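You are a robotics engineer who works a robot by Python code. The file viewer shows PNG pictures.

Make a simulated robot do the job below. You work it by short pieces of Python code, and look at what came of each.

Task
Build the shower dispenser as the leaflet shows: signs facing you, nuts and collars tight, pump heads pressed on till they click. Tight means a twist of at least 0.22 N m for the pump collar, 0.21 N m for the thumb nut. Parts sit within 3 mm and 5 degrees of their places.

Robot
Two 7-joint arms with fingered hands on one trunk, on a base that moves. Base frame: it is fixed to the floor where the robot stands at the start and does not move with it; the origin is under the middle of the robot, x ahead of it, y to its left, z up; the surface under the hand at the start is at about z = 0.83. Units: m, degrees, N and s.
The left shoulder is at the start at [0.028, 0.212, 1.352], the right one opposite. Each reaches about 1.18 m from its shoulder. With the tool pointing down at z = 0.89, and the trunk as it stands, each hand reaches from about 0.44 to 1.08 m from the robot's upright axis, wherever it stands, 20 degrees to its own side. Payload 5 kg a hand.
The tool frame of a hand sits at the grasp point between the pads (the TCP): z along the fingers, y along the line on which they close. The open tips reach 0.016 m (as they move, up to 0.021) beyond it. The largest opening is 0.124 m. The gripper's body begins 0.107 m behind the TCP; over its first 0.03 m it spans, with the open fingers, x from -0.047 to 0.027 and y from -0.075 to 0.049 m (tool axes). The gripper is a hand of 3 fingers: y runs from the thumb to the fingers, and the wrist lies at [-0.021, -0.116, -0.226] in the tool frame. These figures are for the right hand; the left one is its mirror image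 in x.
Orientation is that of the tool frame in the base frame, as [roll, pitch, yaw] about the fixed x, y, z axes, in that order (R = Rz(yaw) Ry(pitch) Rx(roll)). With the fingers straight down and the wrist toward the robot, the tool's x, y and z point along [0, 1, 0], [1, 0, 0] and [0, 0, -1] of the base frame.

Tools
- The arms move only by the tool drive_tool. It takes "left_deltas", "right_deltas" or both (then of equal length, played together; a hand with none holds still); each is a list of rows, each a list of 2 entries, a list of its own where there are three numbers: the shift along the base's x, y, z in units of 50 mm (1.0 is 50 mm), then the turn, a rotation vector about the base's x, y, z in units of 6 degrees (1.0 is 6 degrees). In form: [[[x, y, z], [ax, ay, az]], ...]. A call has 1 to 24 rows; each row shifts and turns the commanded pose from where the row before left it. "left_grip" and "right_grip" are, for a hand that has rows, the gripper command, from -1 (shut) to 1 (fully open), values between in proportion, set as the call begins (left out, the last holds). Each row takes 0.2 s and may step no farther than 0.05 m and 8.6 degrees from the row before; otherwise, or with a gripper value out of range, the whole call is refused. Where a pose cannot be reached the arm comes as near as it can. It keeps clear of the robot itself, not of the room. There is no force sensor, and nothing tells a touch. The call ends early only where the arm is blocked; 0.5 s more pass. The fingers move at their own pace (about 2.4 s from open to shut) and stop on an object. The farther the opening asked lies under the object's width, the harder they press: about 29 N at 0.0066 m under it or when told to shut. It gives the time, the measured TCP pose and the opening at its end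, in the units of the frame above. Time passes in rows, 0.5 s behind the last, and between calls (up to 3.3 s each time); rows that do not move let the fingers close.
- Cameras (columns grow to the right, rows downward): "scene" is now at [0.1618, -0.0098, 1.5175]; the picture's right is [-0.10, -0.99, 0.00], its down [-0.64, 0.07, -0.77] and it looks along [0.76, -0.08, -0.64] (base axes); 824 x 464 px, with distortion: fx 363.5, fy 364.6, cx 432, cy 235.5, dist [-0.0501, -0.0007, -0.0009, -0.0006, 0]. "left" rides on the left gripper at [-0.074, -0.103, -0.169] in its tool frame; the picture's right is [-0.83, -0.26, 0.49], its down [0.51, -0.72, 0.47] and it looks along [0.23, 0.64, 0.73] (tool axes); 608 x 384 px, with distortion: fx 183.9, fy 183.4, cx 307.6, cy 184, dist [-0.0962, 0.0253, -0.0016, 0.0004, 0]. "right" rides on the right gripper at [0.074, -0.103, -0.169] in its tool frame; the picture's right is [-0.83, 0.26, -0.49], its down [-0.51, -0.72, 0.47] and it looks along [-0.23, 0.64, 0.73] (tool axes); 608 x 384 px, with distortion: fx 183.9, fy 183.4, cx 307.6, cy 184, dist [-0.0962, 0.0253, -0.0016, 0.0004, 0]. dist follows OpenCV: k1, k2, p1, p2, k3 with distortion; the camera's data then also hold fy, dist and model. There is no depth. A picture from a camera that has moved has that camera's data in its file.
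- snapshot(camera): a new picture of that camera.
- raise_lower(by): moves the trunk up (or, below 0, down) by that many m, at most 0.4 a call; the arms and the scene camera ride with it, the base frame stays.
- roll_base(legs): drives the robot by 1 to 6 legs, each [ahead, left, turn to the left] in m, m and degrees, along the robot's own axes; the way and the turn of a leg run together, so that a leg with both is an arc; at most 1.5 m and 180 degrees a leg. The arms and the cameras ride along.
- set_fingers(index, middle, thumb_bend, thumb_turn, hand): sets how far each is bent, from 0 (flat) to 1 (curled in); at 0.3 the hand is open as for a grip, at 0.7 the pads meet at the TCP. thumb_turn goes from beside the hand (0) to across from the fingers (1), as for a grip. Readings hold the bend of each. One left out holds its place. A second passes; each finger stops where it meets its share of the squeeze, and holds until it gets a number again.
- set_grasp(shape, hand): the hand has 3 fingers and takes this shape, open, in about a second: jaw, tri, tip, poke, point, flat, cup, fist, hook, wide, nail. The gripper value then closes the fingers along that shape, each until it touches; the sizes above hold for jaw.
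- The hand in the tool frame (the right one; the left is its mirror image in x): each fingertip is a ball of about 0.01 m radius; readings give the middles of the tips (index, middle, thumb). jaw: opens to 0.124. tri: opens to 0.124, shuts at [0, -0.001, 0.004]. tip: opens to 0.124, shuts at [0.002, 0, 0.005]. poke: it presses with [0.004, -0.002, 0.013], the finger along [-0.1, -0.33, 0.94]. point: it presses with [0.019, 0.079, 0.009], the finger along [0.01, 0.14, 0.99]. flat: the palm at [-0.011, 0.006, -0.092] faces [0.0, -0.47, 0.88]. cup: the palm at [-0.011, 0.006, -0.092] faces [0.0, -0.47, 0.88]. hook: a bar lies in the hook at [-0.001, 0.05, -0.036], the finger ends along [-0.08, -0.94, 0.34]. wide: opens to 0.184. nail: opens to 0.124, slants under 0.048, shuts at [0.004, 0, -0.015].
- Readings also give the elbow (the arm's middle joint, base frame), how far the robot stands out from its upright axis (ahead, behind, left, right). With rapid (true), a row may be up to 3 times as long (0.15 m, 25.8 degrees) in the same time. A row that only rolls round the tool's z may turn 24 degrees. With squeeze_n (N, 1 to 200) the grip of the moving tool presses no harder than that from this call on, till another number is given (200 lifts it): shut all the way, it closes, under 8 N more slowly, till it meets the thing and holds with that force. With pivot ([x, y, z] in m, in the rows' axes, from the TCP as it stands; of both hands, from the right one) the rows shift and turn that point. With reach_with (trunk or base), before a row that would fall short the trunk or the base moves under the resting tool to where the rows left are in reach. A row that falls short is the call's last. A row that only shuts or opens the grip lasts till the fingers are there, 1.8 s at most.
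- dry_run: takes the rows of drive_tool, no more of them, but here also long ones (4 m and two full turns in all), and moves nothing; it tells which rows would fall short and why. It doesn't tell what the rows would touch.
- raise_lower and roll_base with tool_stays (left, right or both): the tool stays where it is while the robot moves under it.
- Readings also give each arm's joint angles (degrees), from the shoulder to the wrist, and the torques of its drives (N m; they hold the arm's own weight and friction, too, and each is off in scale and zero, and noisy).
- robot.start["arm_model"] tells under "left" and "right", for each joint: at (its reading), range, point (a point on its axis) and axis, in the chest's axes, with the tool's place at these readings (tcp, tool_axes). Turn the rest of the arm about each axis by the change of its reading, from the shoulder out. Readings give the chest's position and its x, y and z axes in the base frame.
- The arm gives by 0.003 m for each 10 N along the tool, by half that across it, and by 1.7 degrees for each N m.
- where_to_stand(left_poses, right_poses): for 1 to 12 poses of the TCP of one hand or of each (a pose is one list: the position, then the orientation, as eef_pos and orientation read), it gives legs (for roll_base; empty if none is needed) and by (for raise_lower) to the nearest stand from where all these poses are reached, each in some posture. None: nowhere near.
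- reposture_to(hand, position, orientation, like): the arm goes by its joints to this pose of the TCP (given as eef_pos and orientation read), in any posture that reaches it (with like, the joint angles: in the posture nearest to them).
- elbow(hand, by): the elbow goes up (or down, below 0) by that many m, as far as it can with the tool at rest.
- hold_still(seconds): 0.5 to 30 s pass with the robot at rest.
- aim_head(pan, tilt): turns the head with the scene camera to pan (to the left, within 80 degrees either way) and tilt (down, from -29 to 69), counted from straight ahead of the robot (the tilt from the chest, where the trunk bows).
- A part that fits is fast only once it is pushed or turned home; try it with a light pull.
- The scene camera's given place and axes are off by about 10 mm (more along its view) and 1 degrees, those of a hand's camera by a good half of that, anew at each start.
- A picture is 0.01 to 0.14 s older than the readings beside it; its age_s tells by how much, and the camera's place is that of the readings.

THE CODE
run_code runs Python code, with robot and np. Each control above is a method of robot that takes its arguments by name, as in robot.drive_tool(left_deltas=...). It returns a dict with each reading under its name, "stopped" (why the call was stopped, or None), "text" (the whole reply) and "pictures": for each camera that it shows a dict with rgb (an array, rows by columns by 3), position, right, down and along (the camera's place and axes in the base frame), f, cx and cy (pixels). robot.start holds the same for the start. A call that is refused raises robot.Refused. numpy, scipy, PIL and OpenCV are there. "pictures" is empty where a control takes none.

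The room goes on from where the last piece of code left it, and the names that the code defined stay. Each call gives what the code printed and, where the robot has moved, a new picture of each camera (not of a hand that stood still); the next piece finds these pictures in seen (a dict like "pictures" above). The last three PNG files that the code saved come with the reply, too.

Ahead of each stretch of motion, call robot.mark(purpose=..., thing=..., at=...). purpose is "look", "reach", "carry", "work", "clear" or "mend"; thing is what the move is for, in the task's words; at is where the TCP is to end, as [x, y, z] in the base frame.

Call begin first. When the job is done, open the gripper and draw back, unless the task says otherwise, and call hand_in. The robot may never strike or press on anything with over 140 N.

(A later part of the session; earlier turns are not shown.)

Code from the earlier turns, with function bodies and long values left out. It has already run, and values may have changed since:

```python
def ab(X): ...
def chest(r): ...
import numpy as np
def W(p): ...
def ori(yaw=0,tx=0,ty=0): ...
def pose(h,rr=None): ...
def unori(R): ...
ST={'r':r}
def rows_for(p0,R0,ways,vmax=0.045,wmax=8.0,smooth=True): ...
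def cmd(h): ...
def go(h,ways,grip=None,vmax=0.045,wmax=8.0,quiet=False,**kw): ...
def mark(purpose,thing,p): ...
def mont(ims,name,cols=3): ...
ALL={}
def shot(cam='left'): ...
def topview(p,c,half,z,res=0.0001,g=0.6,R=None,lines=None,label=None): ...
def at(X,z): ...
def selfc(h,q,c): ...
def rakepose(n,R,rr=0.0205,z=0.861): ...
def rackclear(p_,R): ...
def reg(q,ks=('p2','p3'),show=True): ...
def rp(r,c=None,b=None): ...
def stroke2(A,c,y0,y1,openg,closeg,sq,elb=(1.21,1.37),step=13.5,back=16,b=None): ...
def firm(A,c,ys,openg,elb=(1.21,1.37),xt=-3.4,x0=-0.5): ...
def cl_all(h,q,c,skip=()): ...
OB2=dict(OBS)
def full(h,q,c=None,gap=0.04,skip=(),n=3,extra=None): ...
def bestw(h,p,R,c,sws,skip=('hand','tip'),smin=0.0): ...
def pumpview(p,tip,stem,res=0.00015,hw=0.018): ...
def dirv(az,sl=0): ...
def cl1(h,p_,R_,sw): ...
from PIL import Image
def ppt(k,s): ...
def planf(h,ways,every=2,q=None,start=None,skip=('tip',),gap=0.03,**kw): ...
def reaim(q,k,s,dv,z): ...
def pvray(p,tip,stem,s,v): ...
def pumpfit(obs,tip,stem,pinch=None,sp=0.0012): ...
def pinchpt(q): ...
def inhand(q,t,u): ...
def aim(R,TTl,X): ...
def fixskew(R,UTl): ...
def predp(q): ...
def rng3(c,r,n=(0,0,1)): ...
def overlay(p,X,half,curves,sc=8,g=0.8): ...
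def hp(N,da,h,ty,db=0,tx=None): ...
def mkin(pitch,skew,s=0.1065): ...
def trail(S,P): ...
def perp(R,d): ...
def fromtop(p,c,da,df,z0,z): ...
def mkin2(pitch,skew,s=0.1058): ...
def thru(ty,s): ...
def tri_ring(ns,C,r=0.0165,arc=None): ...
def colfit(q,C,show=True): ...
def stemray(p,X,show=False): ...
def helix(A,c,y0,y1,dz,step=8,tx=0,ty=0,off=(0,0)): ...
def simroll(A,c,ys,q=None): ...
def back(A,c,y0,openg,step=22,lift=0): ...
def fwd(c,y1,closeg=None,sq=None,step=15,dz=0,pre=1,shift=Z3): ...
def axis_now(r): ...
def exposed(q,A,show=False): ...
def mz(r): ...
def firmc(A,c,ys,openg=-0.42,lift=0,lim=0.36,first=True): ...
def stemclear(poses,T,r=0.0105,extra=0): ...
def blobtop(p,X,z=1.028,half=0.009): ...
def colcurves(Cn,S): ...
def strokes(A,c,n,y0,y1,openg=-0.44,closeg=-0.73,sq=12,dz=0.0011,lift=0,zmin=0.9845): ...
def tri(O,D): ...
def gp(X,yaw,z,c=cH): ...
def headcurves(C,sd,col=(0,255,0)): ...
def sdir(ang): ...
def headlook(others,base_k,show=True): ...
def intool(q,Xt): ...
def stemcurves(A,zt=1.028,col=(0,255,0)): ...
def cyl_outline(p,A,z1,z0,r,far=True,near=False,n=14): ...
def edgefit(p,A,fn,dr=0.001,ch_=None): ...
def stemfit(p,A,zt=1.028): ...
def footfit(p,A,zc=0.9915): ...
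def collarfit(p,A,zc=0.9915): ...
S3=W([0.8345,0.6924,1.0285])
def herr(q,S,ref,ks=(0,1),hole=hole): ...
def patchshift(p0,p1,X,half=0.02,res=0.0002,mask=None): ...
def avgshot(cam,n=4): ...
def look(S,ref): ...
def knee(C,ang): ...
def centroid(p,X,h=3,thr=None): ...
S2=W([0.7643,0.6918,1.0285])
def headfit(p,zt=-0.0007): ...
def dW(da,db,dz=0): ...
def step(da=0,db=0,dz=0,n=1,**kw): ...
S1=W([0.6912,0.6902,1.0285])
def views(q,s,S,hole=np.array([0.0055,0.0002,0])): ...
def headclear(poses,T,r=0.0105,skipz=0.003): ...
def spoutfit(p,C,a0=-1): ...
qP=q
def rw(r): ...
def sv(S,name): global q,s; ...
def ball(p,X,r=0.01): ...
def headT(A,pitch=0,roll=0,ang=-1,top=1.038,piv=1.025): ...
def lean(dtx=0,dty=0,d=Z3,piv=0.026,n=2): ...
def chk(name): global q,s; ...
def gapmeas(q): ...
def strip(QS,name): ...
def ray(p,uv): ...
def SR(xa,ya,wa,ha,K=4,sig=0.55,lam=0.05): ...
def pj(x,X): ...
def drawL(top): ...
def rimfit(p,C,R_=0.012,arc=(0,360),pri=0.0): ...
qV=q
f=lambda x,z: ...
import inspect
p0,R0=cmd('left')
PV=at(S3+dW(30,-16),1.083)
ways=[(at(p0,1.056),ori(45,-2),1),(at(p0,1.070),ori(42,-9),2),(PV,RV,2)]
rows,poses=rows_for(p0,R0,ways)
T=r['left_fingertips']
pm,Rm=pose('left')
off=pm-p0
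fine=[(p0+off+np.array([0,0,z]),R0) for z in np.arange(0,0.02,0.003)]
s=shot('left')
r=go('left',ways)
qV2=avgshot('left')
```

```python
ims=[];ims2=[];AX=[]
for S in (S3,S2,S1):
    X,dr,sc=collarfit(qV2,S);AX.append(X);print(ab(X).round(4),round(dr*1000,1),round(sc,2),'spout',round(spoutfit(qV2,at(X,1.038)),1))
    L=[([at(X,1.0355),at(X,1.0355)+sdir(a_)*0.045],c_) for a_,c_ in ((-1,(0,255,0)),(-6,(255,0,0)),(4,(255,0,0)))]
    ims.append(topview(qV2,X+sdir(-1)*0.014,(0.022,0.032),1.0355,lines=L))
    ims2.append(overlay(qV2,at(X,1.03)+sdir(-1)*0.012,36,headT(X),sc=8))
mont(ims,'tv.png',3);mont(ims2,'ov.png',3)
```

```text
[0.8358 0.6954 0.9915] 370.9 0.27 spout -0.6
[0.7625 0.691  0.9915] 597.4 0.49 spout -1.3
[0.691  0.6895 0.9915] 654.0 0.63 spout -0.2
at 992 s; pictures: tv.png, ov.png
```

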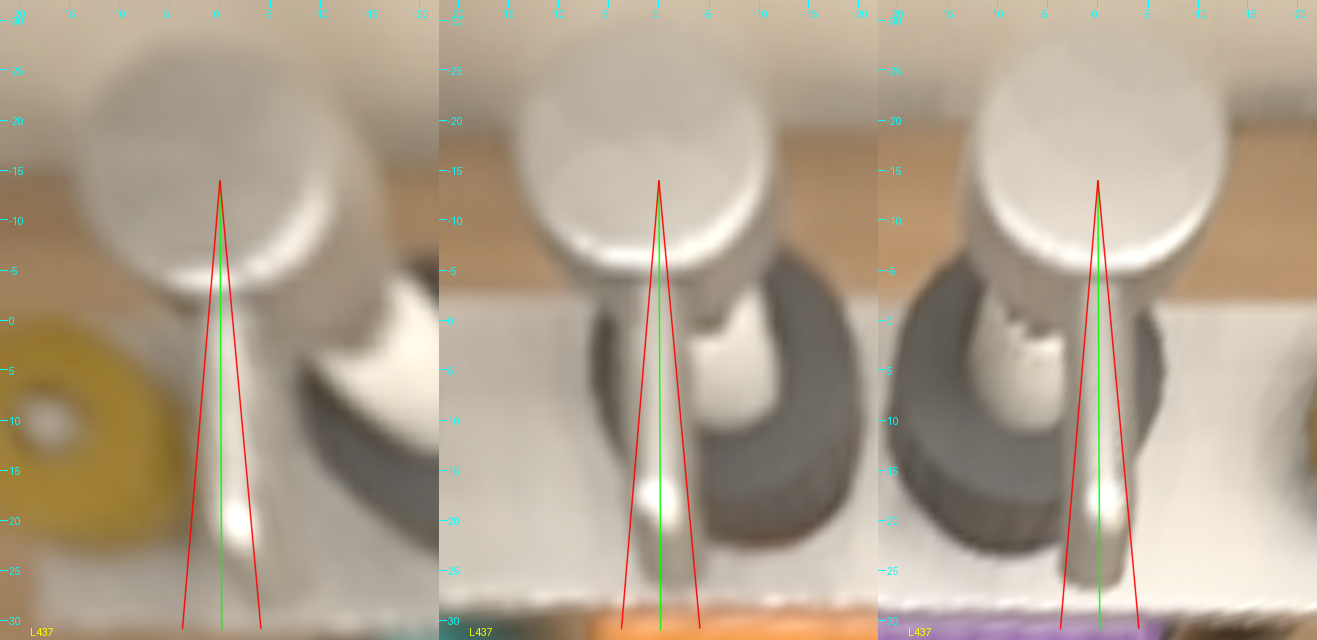

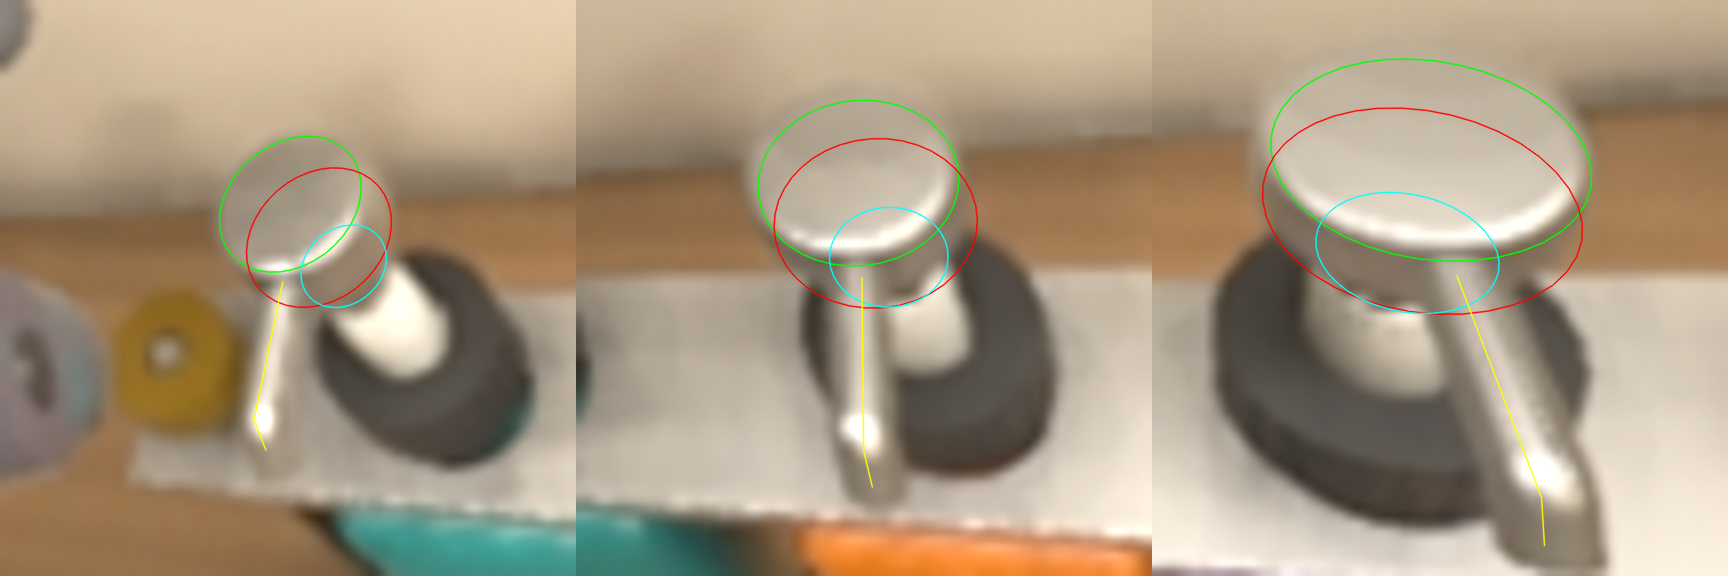

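```python
G=globals()
for k,v in list(G.items()):
    if isinstance(v,dict) and 'rgb' in v and 'name' in v and v['name'][0]=='L' and int(v['name'][1:])>300: print(k,v['name'],ab(np.array(v['position'])).round(3))
for k,v in list(G.items()):
    if isinstance(v,(dict,list)) and len(v)>100 and k!='G': print(k,type(v),len(v))
```

```text
s L433 [0.702 0.676 1.199]
q L432 [0.702 0.676 1.199]
p L437 [0.73  0.586 1.215]
qP L346 [0.7   0.603 1.213]
q2 L354 [0.7   0.599 1.197]
qref L301 [0.559 0.627 1.215]
qo1 L317 [0.561 0.667 1.199]
qo3 L342 [0.7   0.678 1.197]
qo L418 [0.685 0.668 1.182]
qV L424 [0.728 0.588 1.214]
qV2 L437 [0.73  0.586 1.215]
__builtins__ <class 'dict'> 159
LOG <class 'list'> 524
out <class 'list'> 279
ALL <class 'dict'> 708
RD <class 'list'> 185
fr <class 'list'> 140
keep <class 'list'> 219
at 992 s; pictures: none, as the robot has not moved
```

```python
qV2=avgshot('left',12)
ims=[]
for p,S in ((ALL['L342'],S3),(ALL['L432'],S3),(qP,S3),(qV,S3),(qV2,S3),(qP,S2),(qV,S2),(qV2,S2)):
    ims.append(topview(p,S+sdir(-1)*0.012,(0.022,0.032),1.0375,g=1.2,lines=[[at(S,1.0375),at(S,1.0375)+sdir(-1)*0.042]]))
mont(ims,'tv.png',4)
```

```text
at 992 s; pictures: tv.png
```

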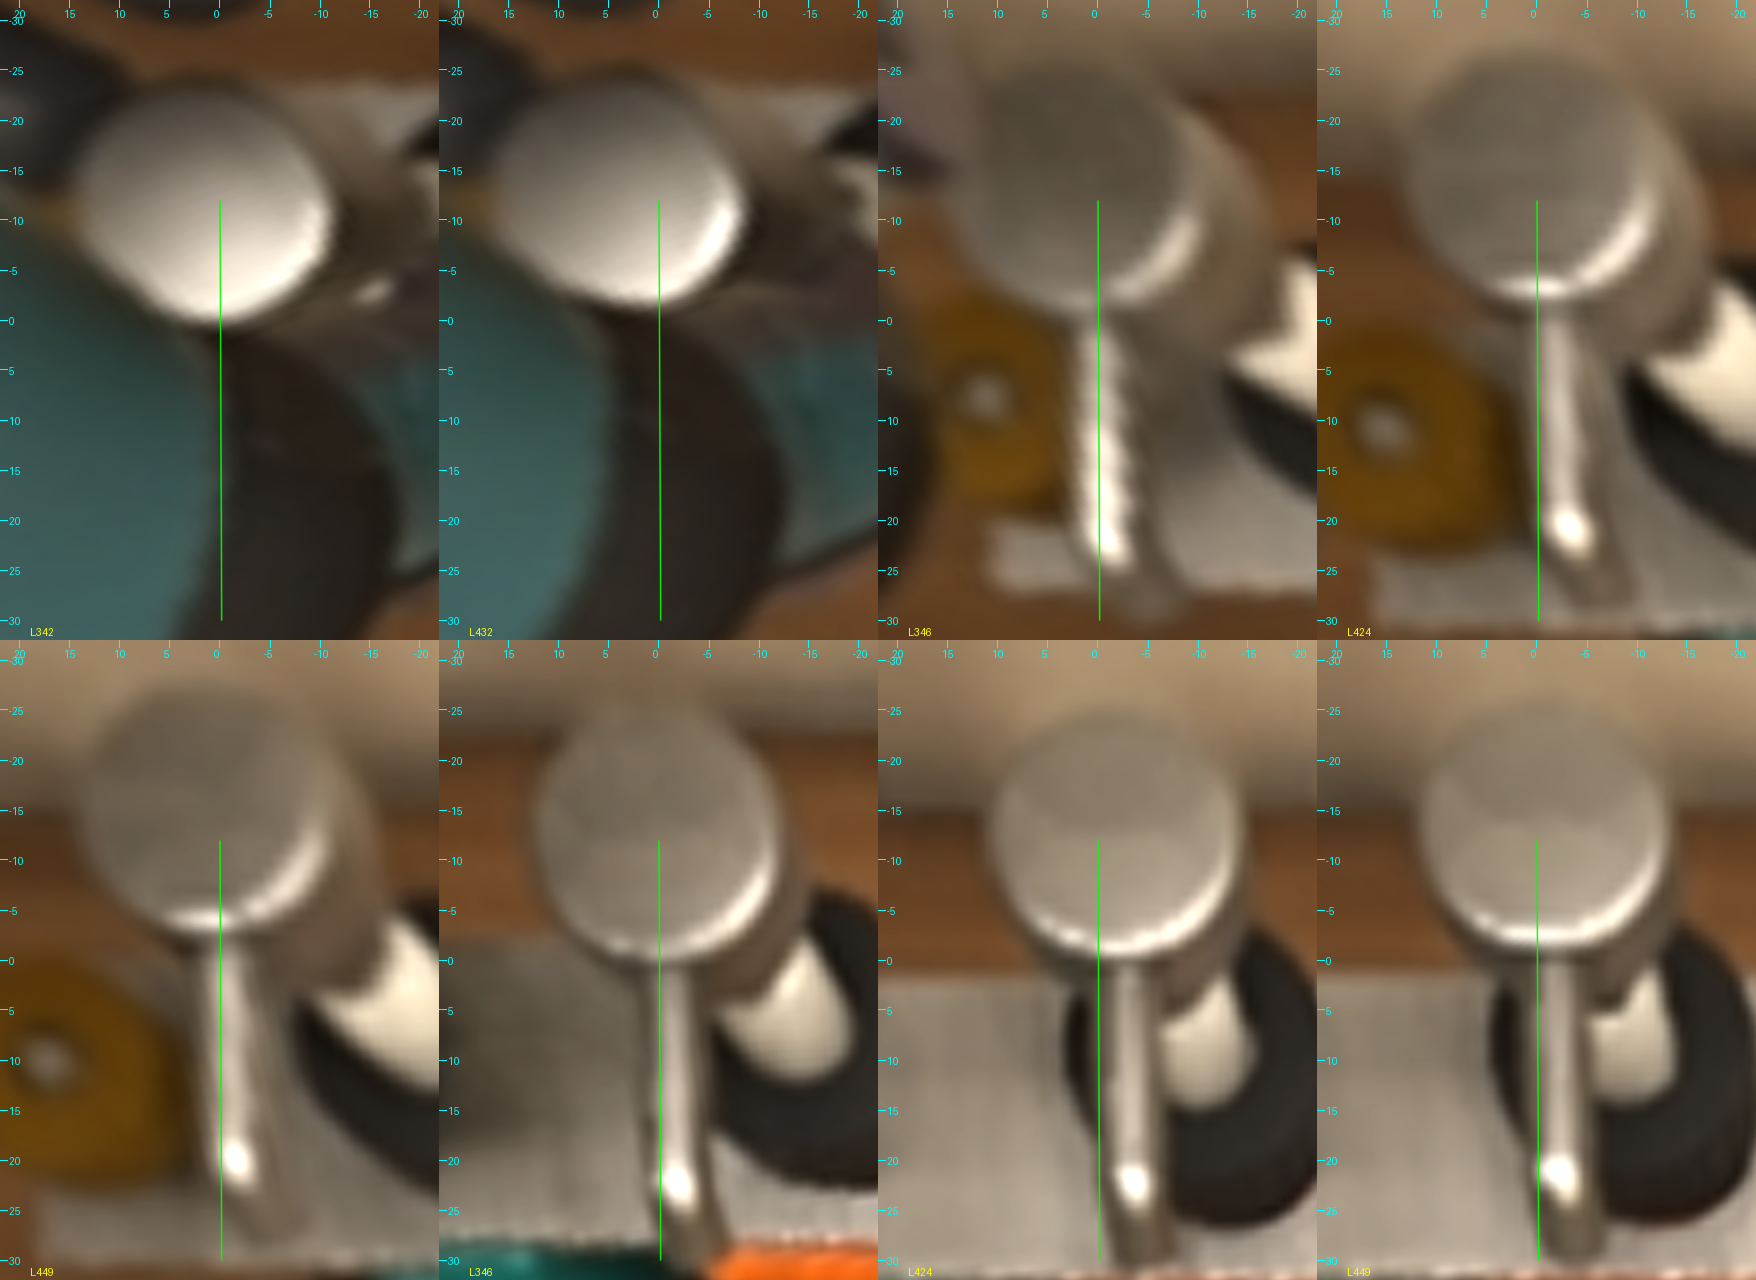

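```python
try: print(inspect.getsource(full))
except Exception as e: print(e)
for k in ('OBS','BOX','BOXES','obst','OB'):
    if k in G: print(k,G[k])
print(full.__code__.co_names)
p0,R0=cmd('left');pc=np.array(qV2['position']);camoff=R0.T@(pc-p0);print(camoff)
for da,db,z,o in ((105,-16,1.083,(28,-13)),(130,-16,1.083,(28,-13)),(90,-20,1.083,(15,-13)),(110,-25,1.083,(15,-16)),(80,-25,1.083,(5,-16)),(60,-25,1.083,(-5,-16))):
    P_=at(S3+dW(da,db),z);R_=ori(*o);print(da,db,o,'cam',(ab(P_+R_@camoff)-ab(at(S3,1.038))).round(3),[cl1('left',P_,R_,sw) for sw in (70,85,98,110)])
```

```text
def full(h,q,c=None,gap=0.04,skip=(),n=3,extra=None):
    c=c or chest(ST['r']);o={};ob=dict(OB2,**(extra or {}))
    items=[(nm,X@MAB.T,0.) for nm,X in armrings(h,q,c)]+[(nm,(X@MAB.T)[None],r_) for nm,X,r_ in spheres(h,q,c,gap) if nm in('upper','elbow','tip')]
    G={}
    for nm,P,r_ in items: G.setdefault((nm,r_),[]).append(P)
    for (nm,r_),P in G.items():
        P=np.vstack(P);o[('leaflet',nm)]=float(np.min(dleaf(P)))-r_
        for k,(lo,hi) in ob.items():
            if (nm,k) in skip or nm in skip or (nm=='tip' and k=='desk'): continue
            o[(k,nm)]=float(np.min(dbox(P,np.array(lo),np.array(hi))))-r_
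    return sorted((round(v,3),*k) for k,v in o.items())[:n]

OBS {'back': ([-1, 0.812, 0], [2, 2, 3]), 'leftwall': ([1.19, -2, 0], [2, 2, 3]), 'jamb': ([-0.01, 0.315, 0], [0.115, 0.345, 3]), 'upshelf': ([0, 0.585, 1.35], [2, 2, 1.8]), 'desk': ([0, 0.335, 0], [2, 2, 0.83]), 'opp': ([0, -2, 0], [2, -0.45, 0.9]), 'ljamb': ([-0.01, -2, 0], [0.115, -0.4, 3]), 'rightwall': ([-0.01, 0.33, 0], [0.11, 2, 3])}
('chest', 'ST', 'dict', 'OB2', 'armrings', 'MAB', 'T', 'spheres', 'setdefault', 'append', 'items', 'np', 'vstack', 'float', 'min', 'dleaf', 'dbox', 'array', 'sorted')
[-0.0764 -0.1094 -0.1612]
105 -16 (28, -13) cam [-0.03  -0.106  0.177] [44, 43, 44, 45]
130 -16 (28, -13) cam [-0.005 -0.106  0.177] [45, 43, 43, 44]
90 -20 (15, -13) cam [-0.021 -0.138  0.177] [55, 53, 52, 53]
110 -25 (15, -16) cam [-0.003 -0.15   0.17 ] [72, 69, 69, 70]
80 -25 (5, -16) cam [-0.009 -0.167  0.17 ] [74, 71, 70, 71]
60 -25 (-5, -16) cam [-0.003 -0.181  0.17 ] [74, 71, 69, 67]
at 992 s; pictures: none, as the robot has not moved
```

```python
print(OB2)
PL=at(S3+dW(165,-16),1.083);RL=ori(28,-13)
ways=[(PL,RL,4)]
qe=planf('left',ways,every=1)
ch=chest(ST['r'])
print(full('left',qe,ch,gap=0.04,n=8))
rows,poses=rows_for(p0,R0,ways);print(headclear(poses,ST['r']['left_fingertips']))
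print(robot.dry_run(left_deltas=rows)['text'][:600])
# onward
for P_,o in ((W([0.98,0.60,1.14]),(28,-30)),(W([0.98,0.58,1.17]),(28,-35)),(W([0.98,0.55,1.18]),(28,-40))):
    print('--',ab(P_));planf('left',[(P_,ori(*o),4)],every=1,q=qe,start=(PL,RL),skip=(),gap=0.12)
```

```text
{'back': ([-1, 0.812, 0], [2, 2, 3]), 'leftwall': ([1.19, -2, 0], [2, 2, 3]), 'jamb': ([-0.01, 0.315, 0], [0.115, 0.345, 3]), 'upshelf': ([0, 0.585, 1.35], [2, 2, 1.8]), 'desk': ([0, 0.335, 0], [2, 2, 0.83]), 'opp': ([0, -2, 0], [2, -0.45, 0.9]), 'ljamb': ([-0.01, -2, 0], [0.115, -0.4, 3]), 'rightwall': ([-0.01, 0.33, 0], [0.11, 2, 3]), 'rack': ([0.3785, 0.687, 0], [0.547, 0.728, 0.964])}
0 [0.898 0.676 1.083] [ 28. -13.  -0.] sw 98 j3 44 [(0.044, 'upshelf', 'drum'), (0.08, 'upshelf', 'cuff')]
1 [0.932 0.676 1.083] [ 28. -13.  -0.] sw 98 j3 44 [(0.044, 'upshelf', 'drum'), (0.08, 'upshelf', 'cuff')]
2 [0.966 0.676 1.083] [ 28. -13.  -0.] sw 98 j3 44 [(0.044, 'upshelf', 'drum'), (0.08, 'upshelf', 'cuff')]
3 [1.    0.676 1.083] [ 28. -13.  -0.] sw 98 j3 44 [(0.043, 'upshelf', 'drum'), (0.08, 'upshelf', 'cuff')]
rows 4 worst (0.043, 'upshelf', 'drum')
[(0.043, 'upshelf', 'drum'), (0.08, 'upshelf', 'cuff'), (0.086, 'upshelf', 'neck'), (0.092, 'leaflet', 'hand'), (0.093, 'back', 'hand'), (0.095, 'leftwall', 'elbow'), (0.105, 'upshelf', 'cam'), (0.109, 'leaflet', 'cuff')]
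[48, 76, 106, 138]
every row is in reach
left fingertips at the last pose, as now bent (base frame): [[1.224, -0.028, 1.083], [1.235, -0.006, 1.083], [1.18, 0.004, 1.071]]
-- [0.98 0.6  1.14]
0 [0.995 0.657 1.097] [ 28. -17.  -0.] sw 98 j3 44 [(0.062, 'leaflet', 'tip'), (0.065, 'upshelf', 'drum')]
1 [0.99  0.638 1.112] [ 28. -21.  -0.] sw 97 j4 43 [(0.045, 'leaflet', 'tip'), (0.073, 'leaflet', 'hand')]
2 [0.985 0.619 1.126] [ 28. -26.  -0.] sw 96 j4 38 [(0.03, 'leaflet', 'tip'), (0.073, 'leftwall', 'elbow')]
3 [0.98 0.6  1.14] [ 28. -30.  -0.] sw 96 j4 33 [(0.023, 'leaflet', 'tip'), (0.069, 'leftwall', 'elbow')]
rows 4 worst (0.023, 'leaflet', 'tip')
-- [0.98 0.58 1.17]
0 [0.995 0.652 1.105] [ 28. -18.  -0.] sw 97 j3 44 [(0.058, 'leaflet', 'tip'), (0.07, 'upshelf', 'drum')]
1 [0.99  0.628 1.126] [ 28. -24.  -0.] sw 96 j4 40 [(0.04, 'leaflet', 'tip'), (0.075, 'leftwall', 'elbow')]
2 [0.985 0.604 1.148] [ 28. -29.   0.] sw 95 j4 34 [(0.033, 'leaflet', 'tip'), (0.069, 'leftwall', 'elbow')]
3 [0.98 0.58 1.17] [ 28. -35.  -0.] sw 95 j4 28 [(0.04, 'leaflet', 'tip'), (0.066, 'leftwall', 'elbow')]
rows 4 worst (0.033, 'leaflet', 'tip')
-- [0.98 0.55 1.18]
0 [0.995 0.645 1.107] [ 28. -20.  -0.] sw 97 j3 44 [(0.051, 'leaflet', 'tip'), (0.076, 'leaflet', 'hand')]
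1 [0.99  0.613 1.132] [ 28. -26.  -0.] sw 96 j4 37 [(0.028, 'leaflet', 'tip'), (0.071, 'leftwall', 'elbow')]
2 [0.985 0.582 1.156] [ 28. -33.  -0.] sw 96 j4 30 [(0.028, 'leaflet', 'tip'), (0.066, 'leftwall', 'elbow')]
3 [0.98 0.55 1.18] [ 28. -40.  -0.] sw 95 j4 23 [(0.049, 'leaflet', 'tip'), (0.064, 'leftwall', 'elbow')]
rows 4 worst (0.028, 'leaflet', 'tip')
at 992 s; pictures: scene
```

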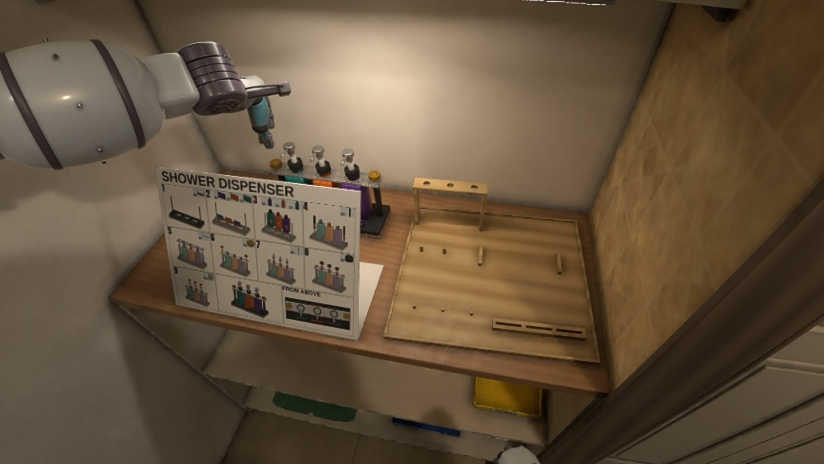

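```python
mark('clear','chrome head',PL)
r=go('left',[(PL,RL,4)])
qL=avgshot('left',12)
Image.fromarray(qL['rgb']).resize((1824,1152),Image.LANCZOS).save('ql.png')
print(ab(np.array(qL['position'])))
```

```text
t 993.9 stop None | left tcp [0.9992 0.6739 1.0805] ori [ 28.7 -13.4   0.1] gap 0.0331 sw 99 q [ 107.    70.6 -103.9   90.6   45.   -49.1   66.7] tq [30.99, -3.9, 21.61, -0.1, -1.17, 0.2, 0.39] (0.05, 'upshelf', 'wrist')
   err mm [-0.3 -2.5 -2.5] deg [-0.4  0.1  0.7]
[0.8656 0.585  1.214 ]
at 994 s; pictures: scene, left, ql.png
```

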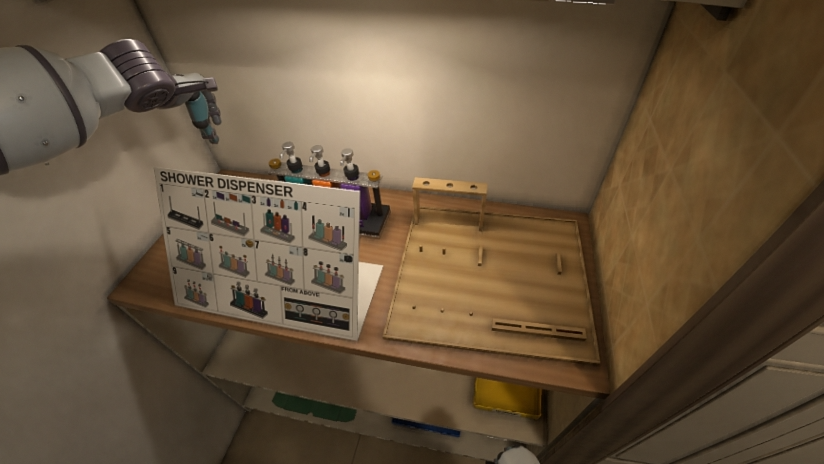

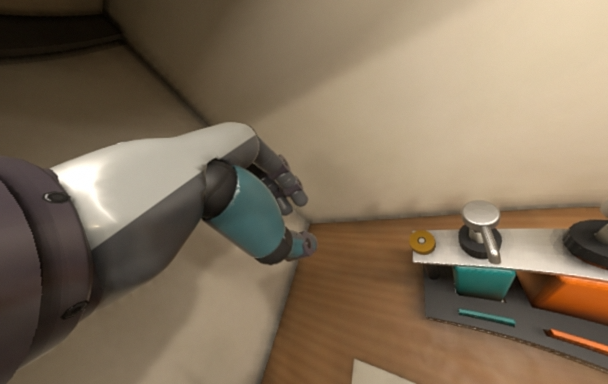

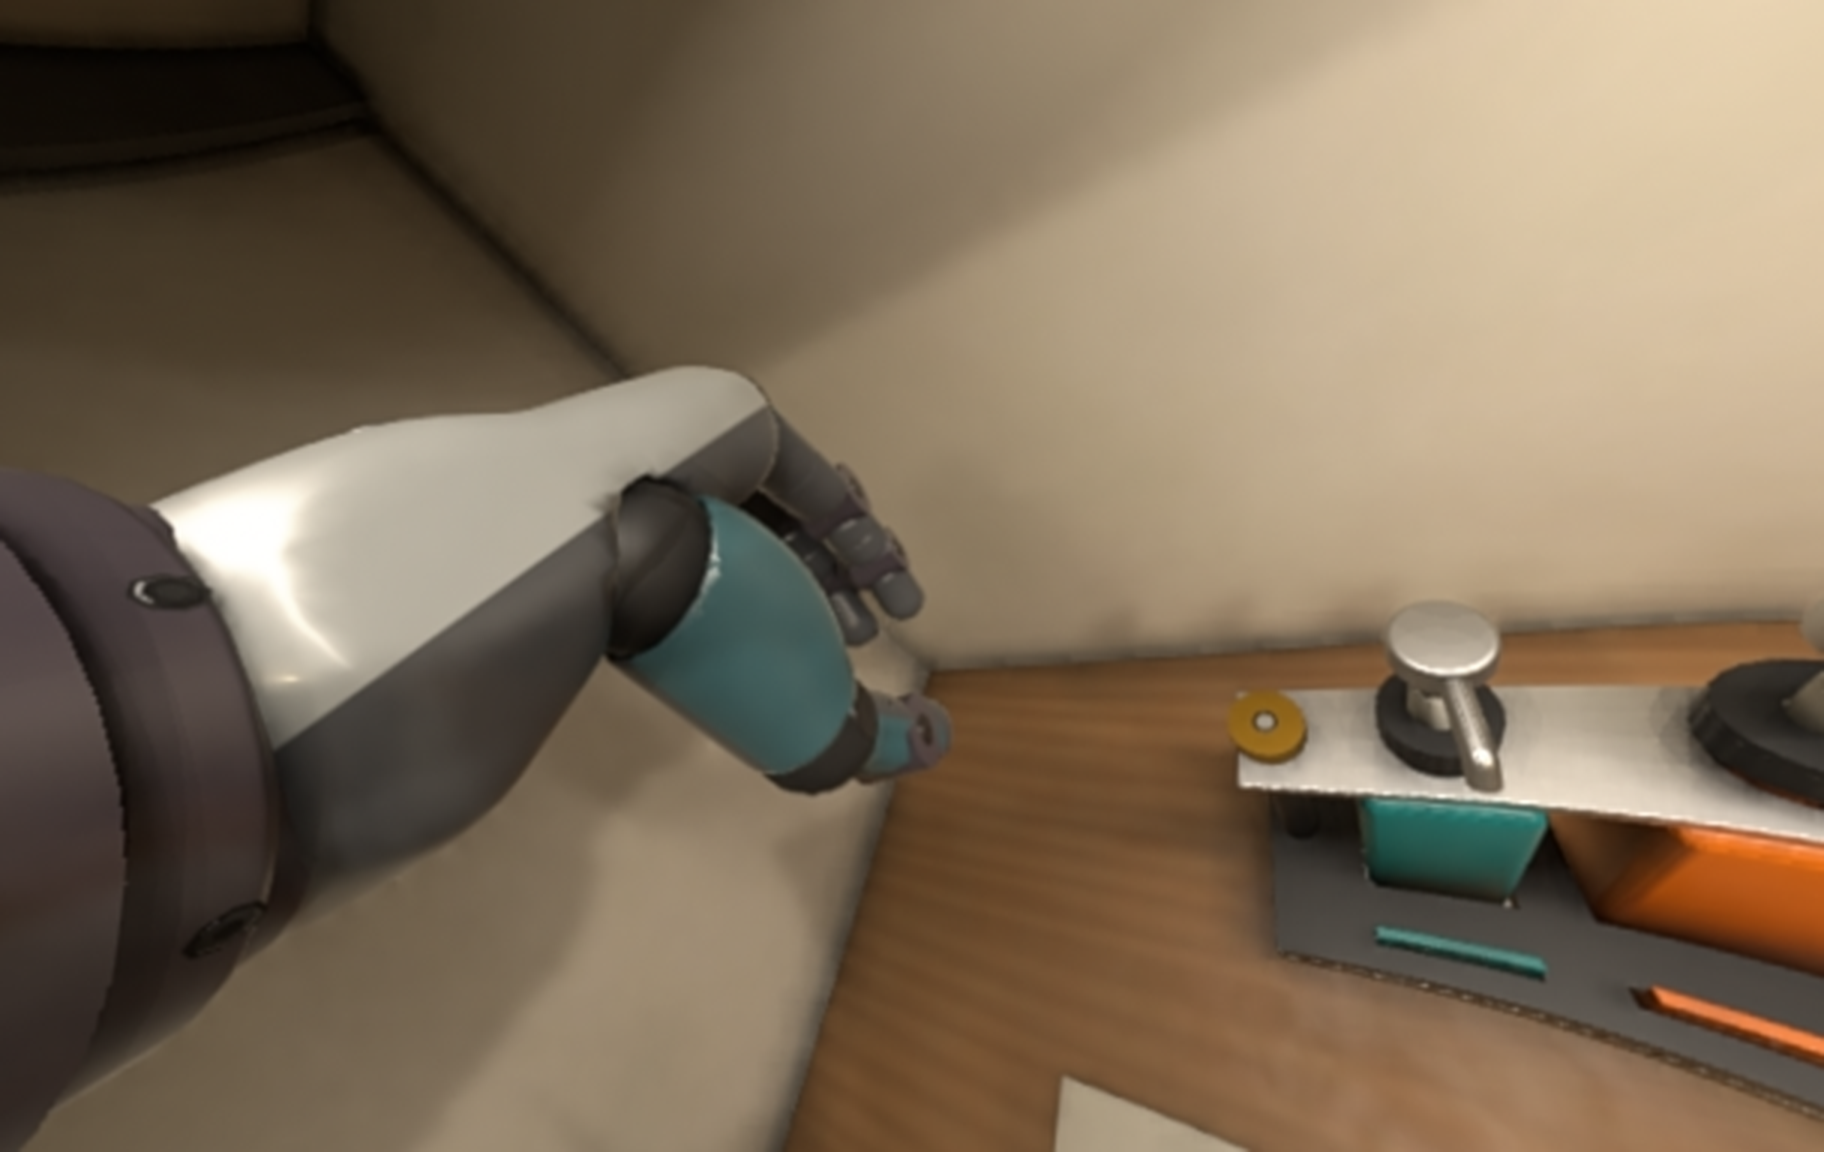

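```python
ims=[];ims2=[]
for p,S in ((qL,S3),(qV2,S1),(qV2,S2)):
    X,dr,sc=collarfit(p,S);print(ab(X).round(4),round(dr,2),round(sc,2),'cam',(ab(np.array(p['position']))-ab(at(X,1.038))).round(4))
    L=[([at(X,1.0355),at(X,1.0355)+sdir(a_)*0.045],c_) for a_,c_ in ((-1,(0,255,0)),(-6,(255,0,0)),(4,(255,0,0)))]
    ims.append(topview(p,X+sdir(-1)*0.012,(0.026,0.036),1.0355,res=0.00008,lines=L,g=0.9))
    ims2.append(overlay(p,at(X,1.03)+sdir(-1)*0.012,40,headT(X)+stemcurves(X)[2:],sc=8))
mont(ims,'tv.png',3);mont(ims2,'ov.png',3)
```

```text
[0.8354 0.6904 0.9915] 0.58 0.56 cam [ 0.0303 -0.1054  0.176 ]
[0.691  0.6895 0.9915] 0.65 0.62 cam [ 0.039  -0.1034  0.1775]
[0.771  0.6971 0.9915] -7.35 0.54 cam [-0.0411 -0.111   0.1775]
at 994 s; pictures: tv.png, ov.png
```

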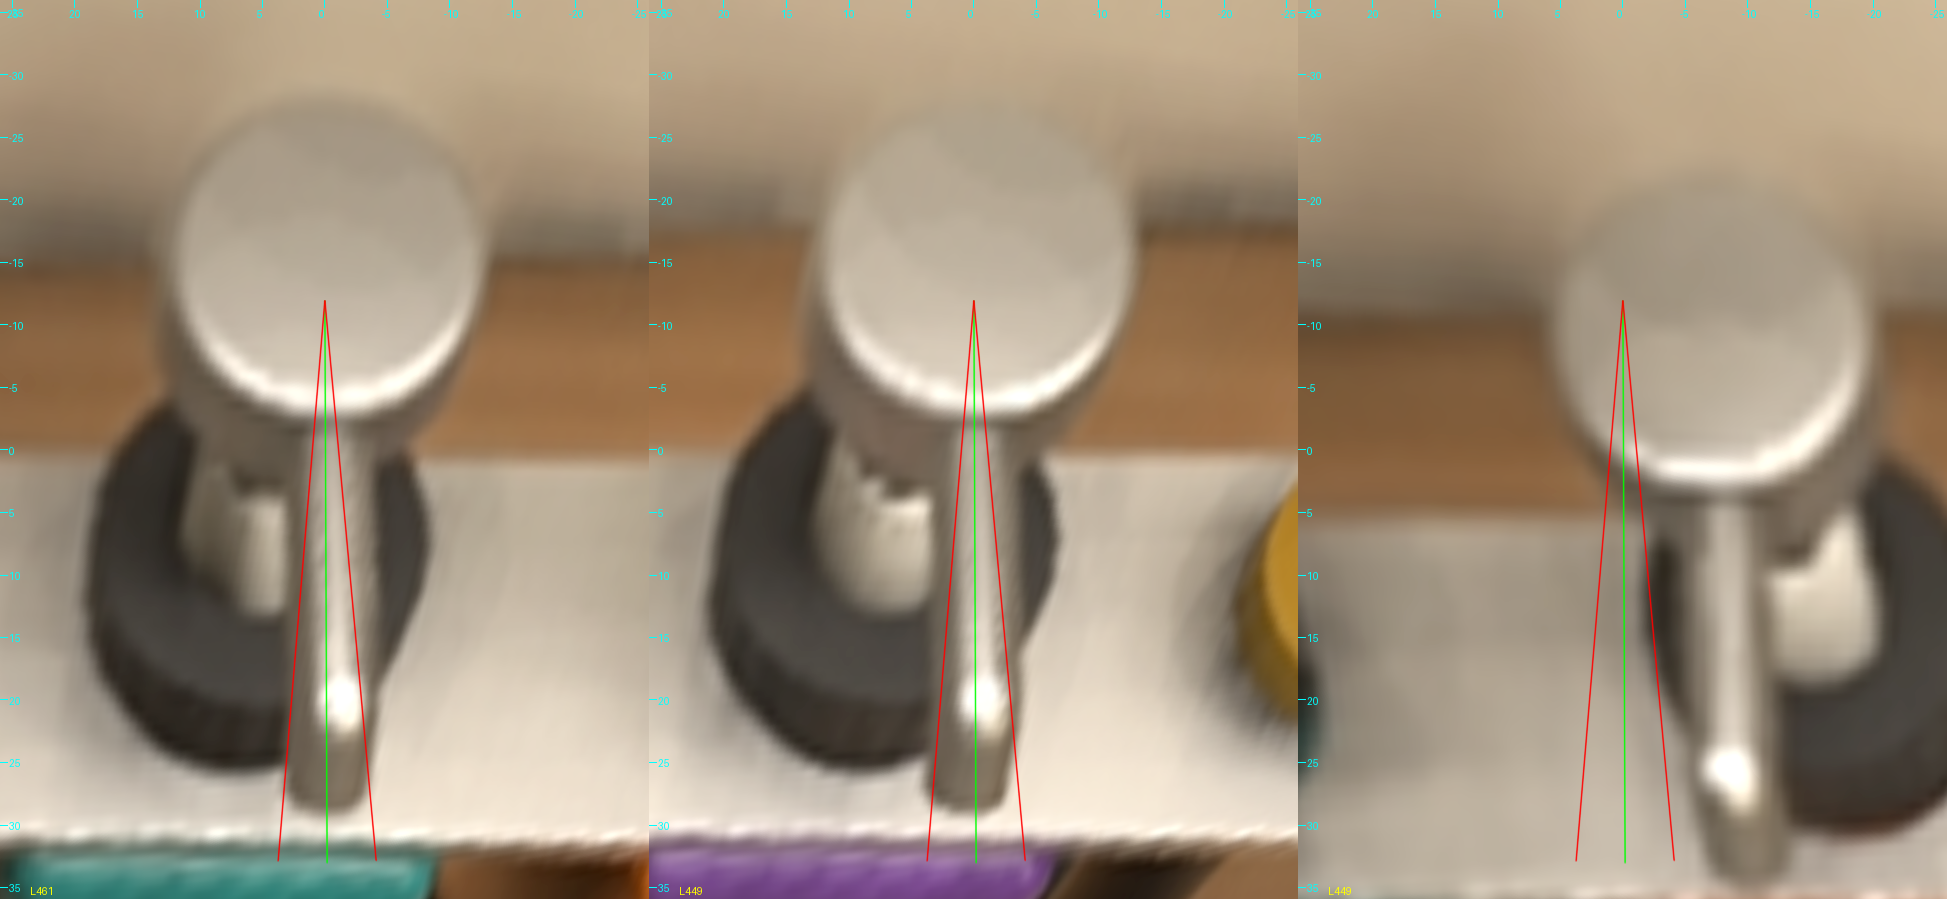

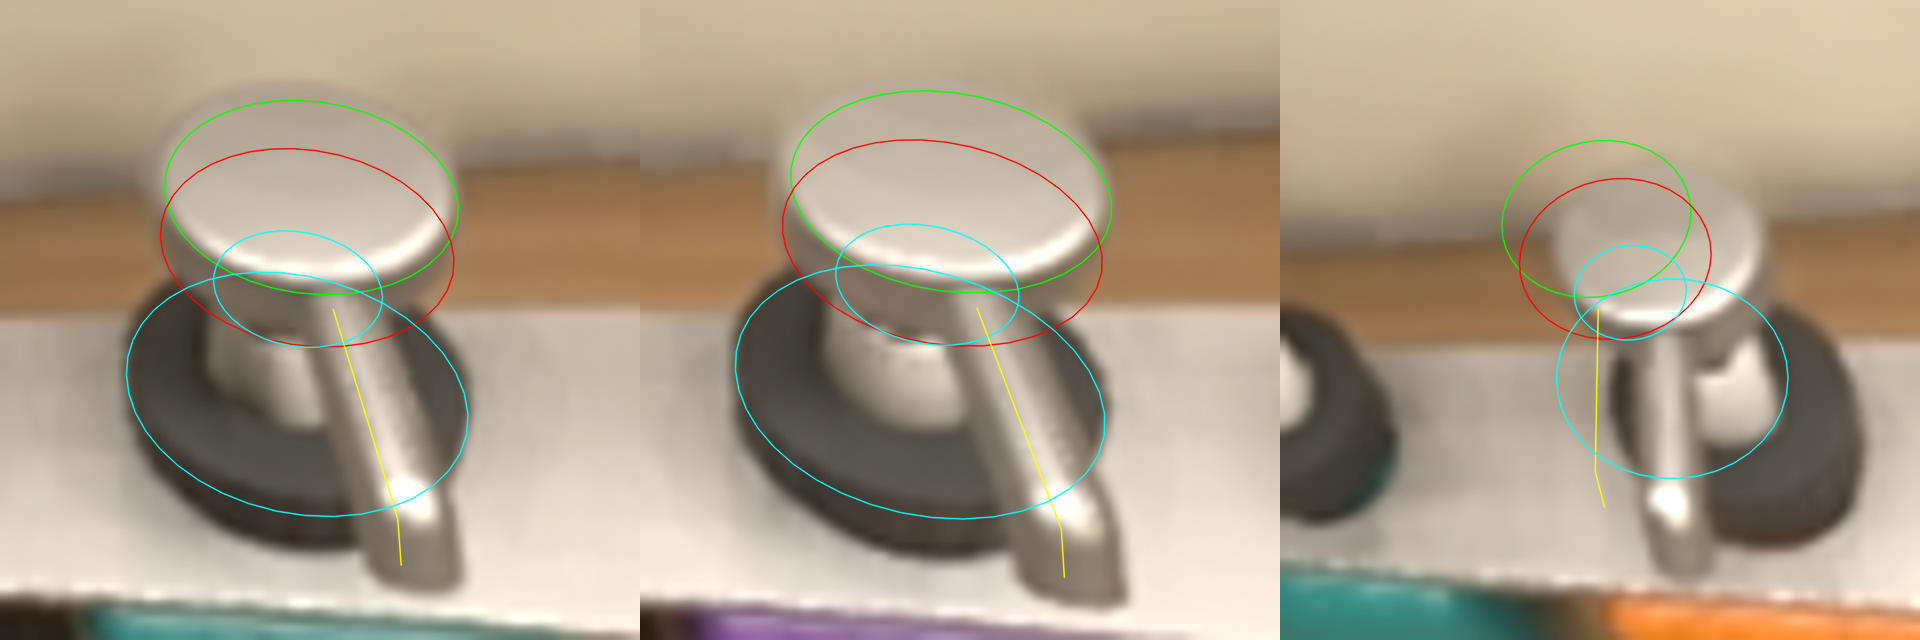

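```python
PE=W([0.97,0.60,1.19]);RE=ori(28,-38)
waysE=[(W([0.99,0.655,1.135]),ori(28,-24),2),(PE,RE,3)]
qe=planf('left',waysE,every=1,skip=(),gap=0.124)
print(full('left',qe,chest(ST['r']),gap=0.124,n=6))
p0,R0=cmd('left');rows,poses=rows_for(p0,R0,waysE);print(robot.dry_run(left_deltas=rows)['text'][:400])
s=avgshot('scene',8)
Image.fromarray(s['rgb']).crop((140,120,620,380)).resize((1920,1040),Image.LANCZOS).save('sc.png')
```

```text
0 [0.995 0.666 1.109] [ 28. -18.  -0.] sw 97 j3 44 [(0.056, 'upshelf', 'drum'), (0.07, 'leaflet', 'tip')]
1 [0.99  0.655 1.135] [ 28. -24.  -0.] sw 96 j4 43 [(0.066, 'leaflet', 'tip'), (0.071, 'upshelf', 'cuff')]
2 [0.983 0.637 1.153] [ 28. -29.  -0.] sw 95 j4 38 [(0.057, 'leaflet', 'tip'), (0.072, 'upshelf', 'hand')]
3 [0.977 0.618 1.172] [ 28. -33.  -0.] sw 95 j4 33 [(0.054, 'leaflet', 'tip'), (0.06, 'upshelf', 'hand')]
4 [0.97 0.6  1.19] [ 28. -38.  -0.] sw 94 j4 29 [(0.048, 'upshelf', 'hand'), (0.058, 'leaflet', 'tip')]
rows 5 worst (0.048, 'upshelf', 'hand')
[(0.048, 'upshelf', 'hand'), (0.058, 'leaflet', 'tip'), (0.067, 'leftwall', 'elbow'), (0.119, 'leaflet', 'hand'), (0.125, 'upshelf', 'cuff'), (0.13, 'leftwall', 'fore')]
every row is in reach
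left fingertips at the last pose, as now bent (base frame): [[1.155, 0.021, 1.201], [1.166, 0.042, 1.201], [1.12, 0.048, 1.168]]
at 994 s; pictures: scene, sc.png
```

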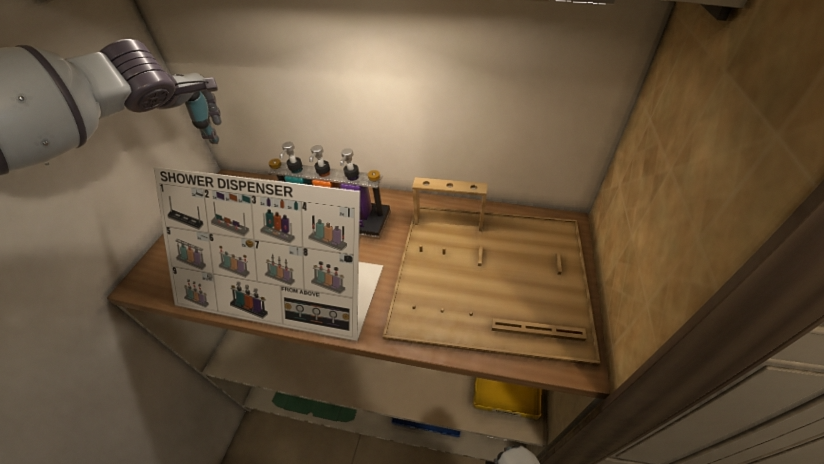

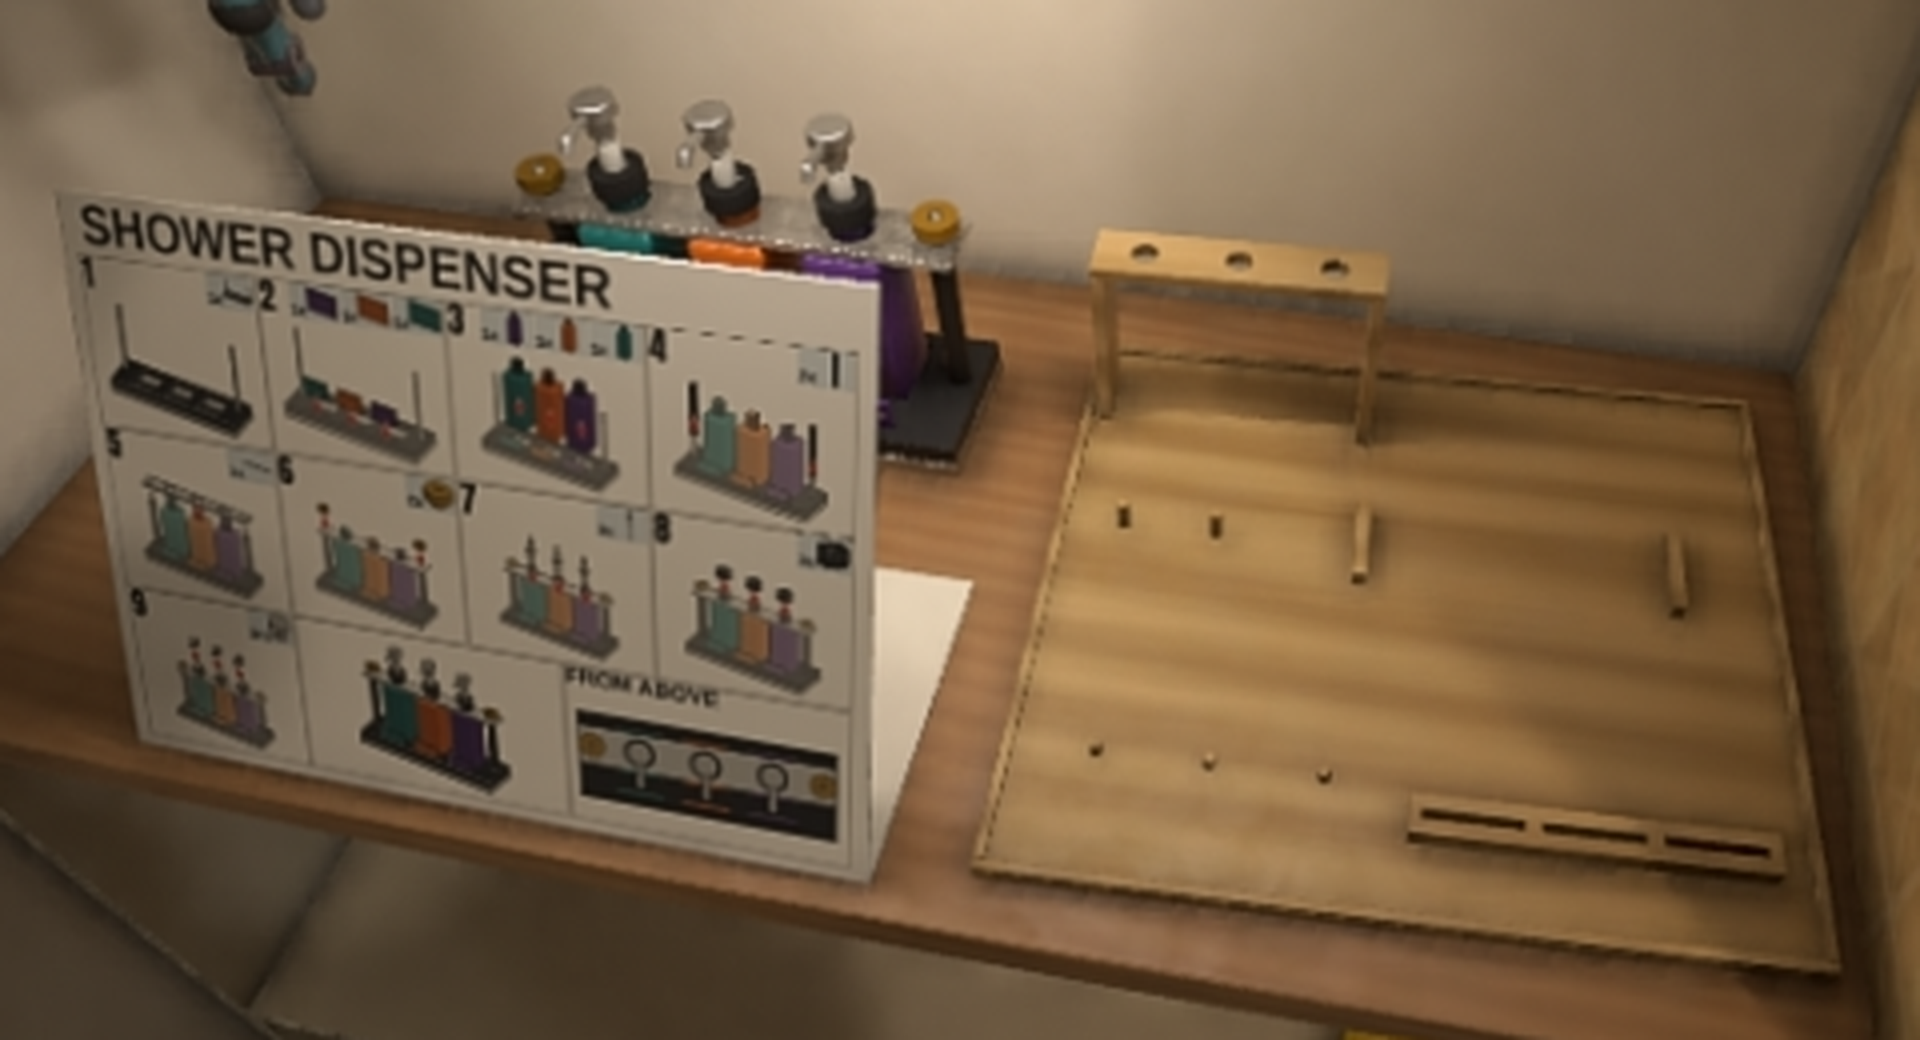

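```python
PE=W([0.97,0.60,1.18]);waysE=[(W([0.99,0.655,1.135]),ori(28,-24),2),(PE,RE,3)]
mark('clear','shower dispenser',PE)
r=go('left',waysE,grip=1.0)
qE=avgshot('left',6);sE=avgshot('scene',6)
Image.fromarray(qE['rgb']).crop((304,140,608,384)).resize((1520,1220),Image.LANCZOS).save('qe.png')
Image.fromarray(sE['rgb']).crop((240,120,420,250)).resize((1440,1040),Image.LANCZOS).save('se.png')
```

```text
t 995.3 stop None | left tcp [0.9687 0.5969 1.1803] ori [ 29.1 -38.6   0.6] gap 0.1137 sw 95 q [103.3  84.3 -98.3 115.7   8.5 -55.9  90.1] tq [21.73, -2.58, 20.75, 0.72, -1.57, -0.23, 0.42] (0.051, 'leaflet', 'tip')
   err mm [-1.3 -3.1  0.3] deg [-0.77 -0.16  0.7 ]
at 997 s; pictures: scene, left, qe.png, se.png
```

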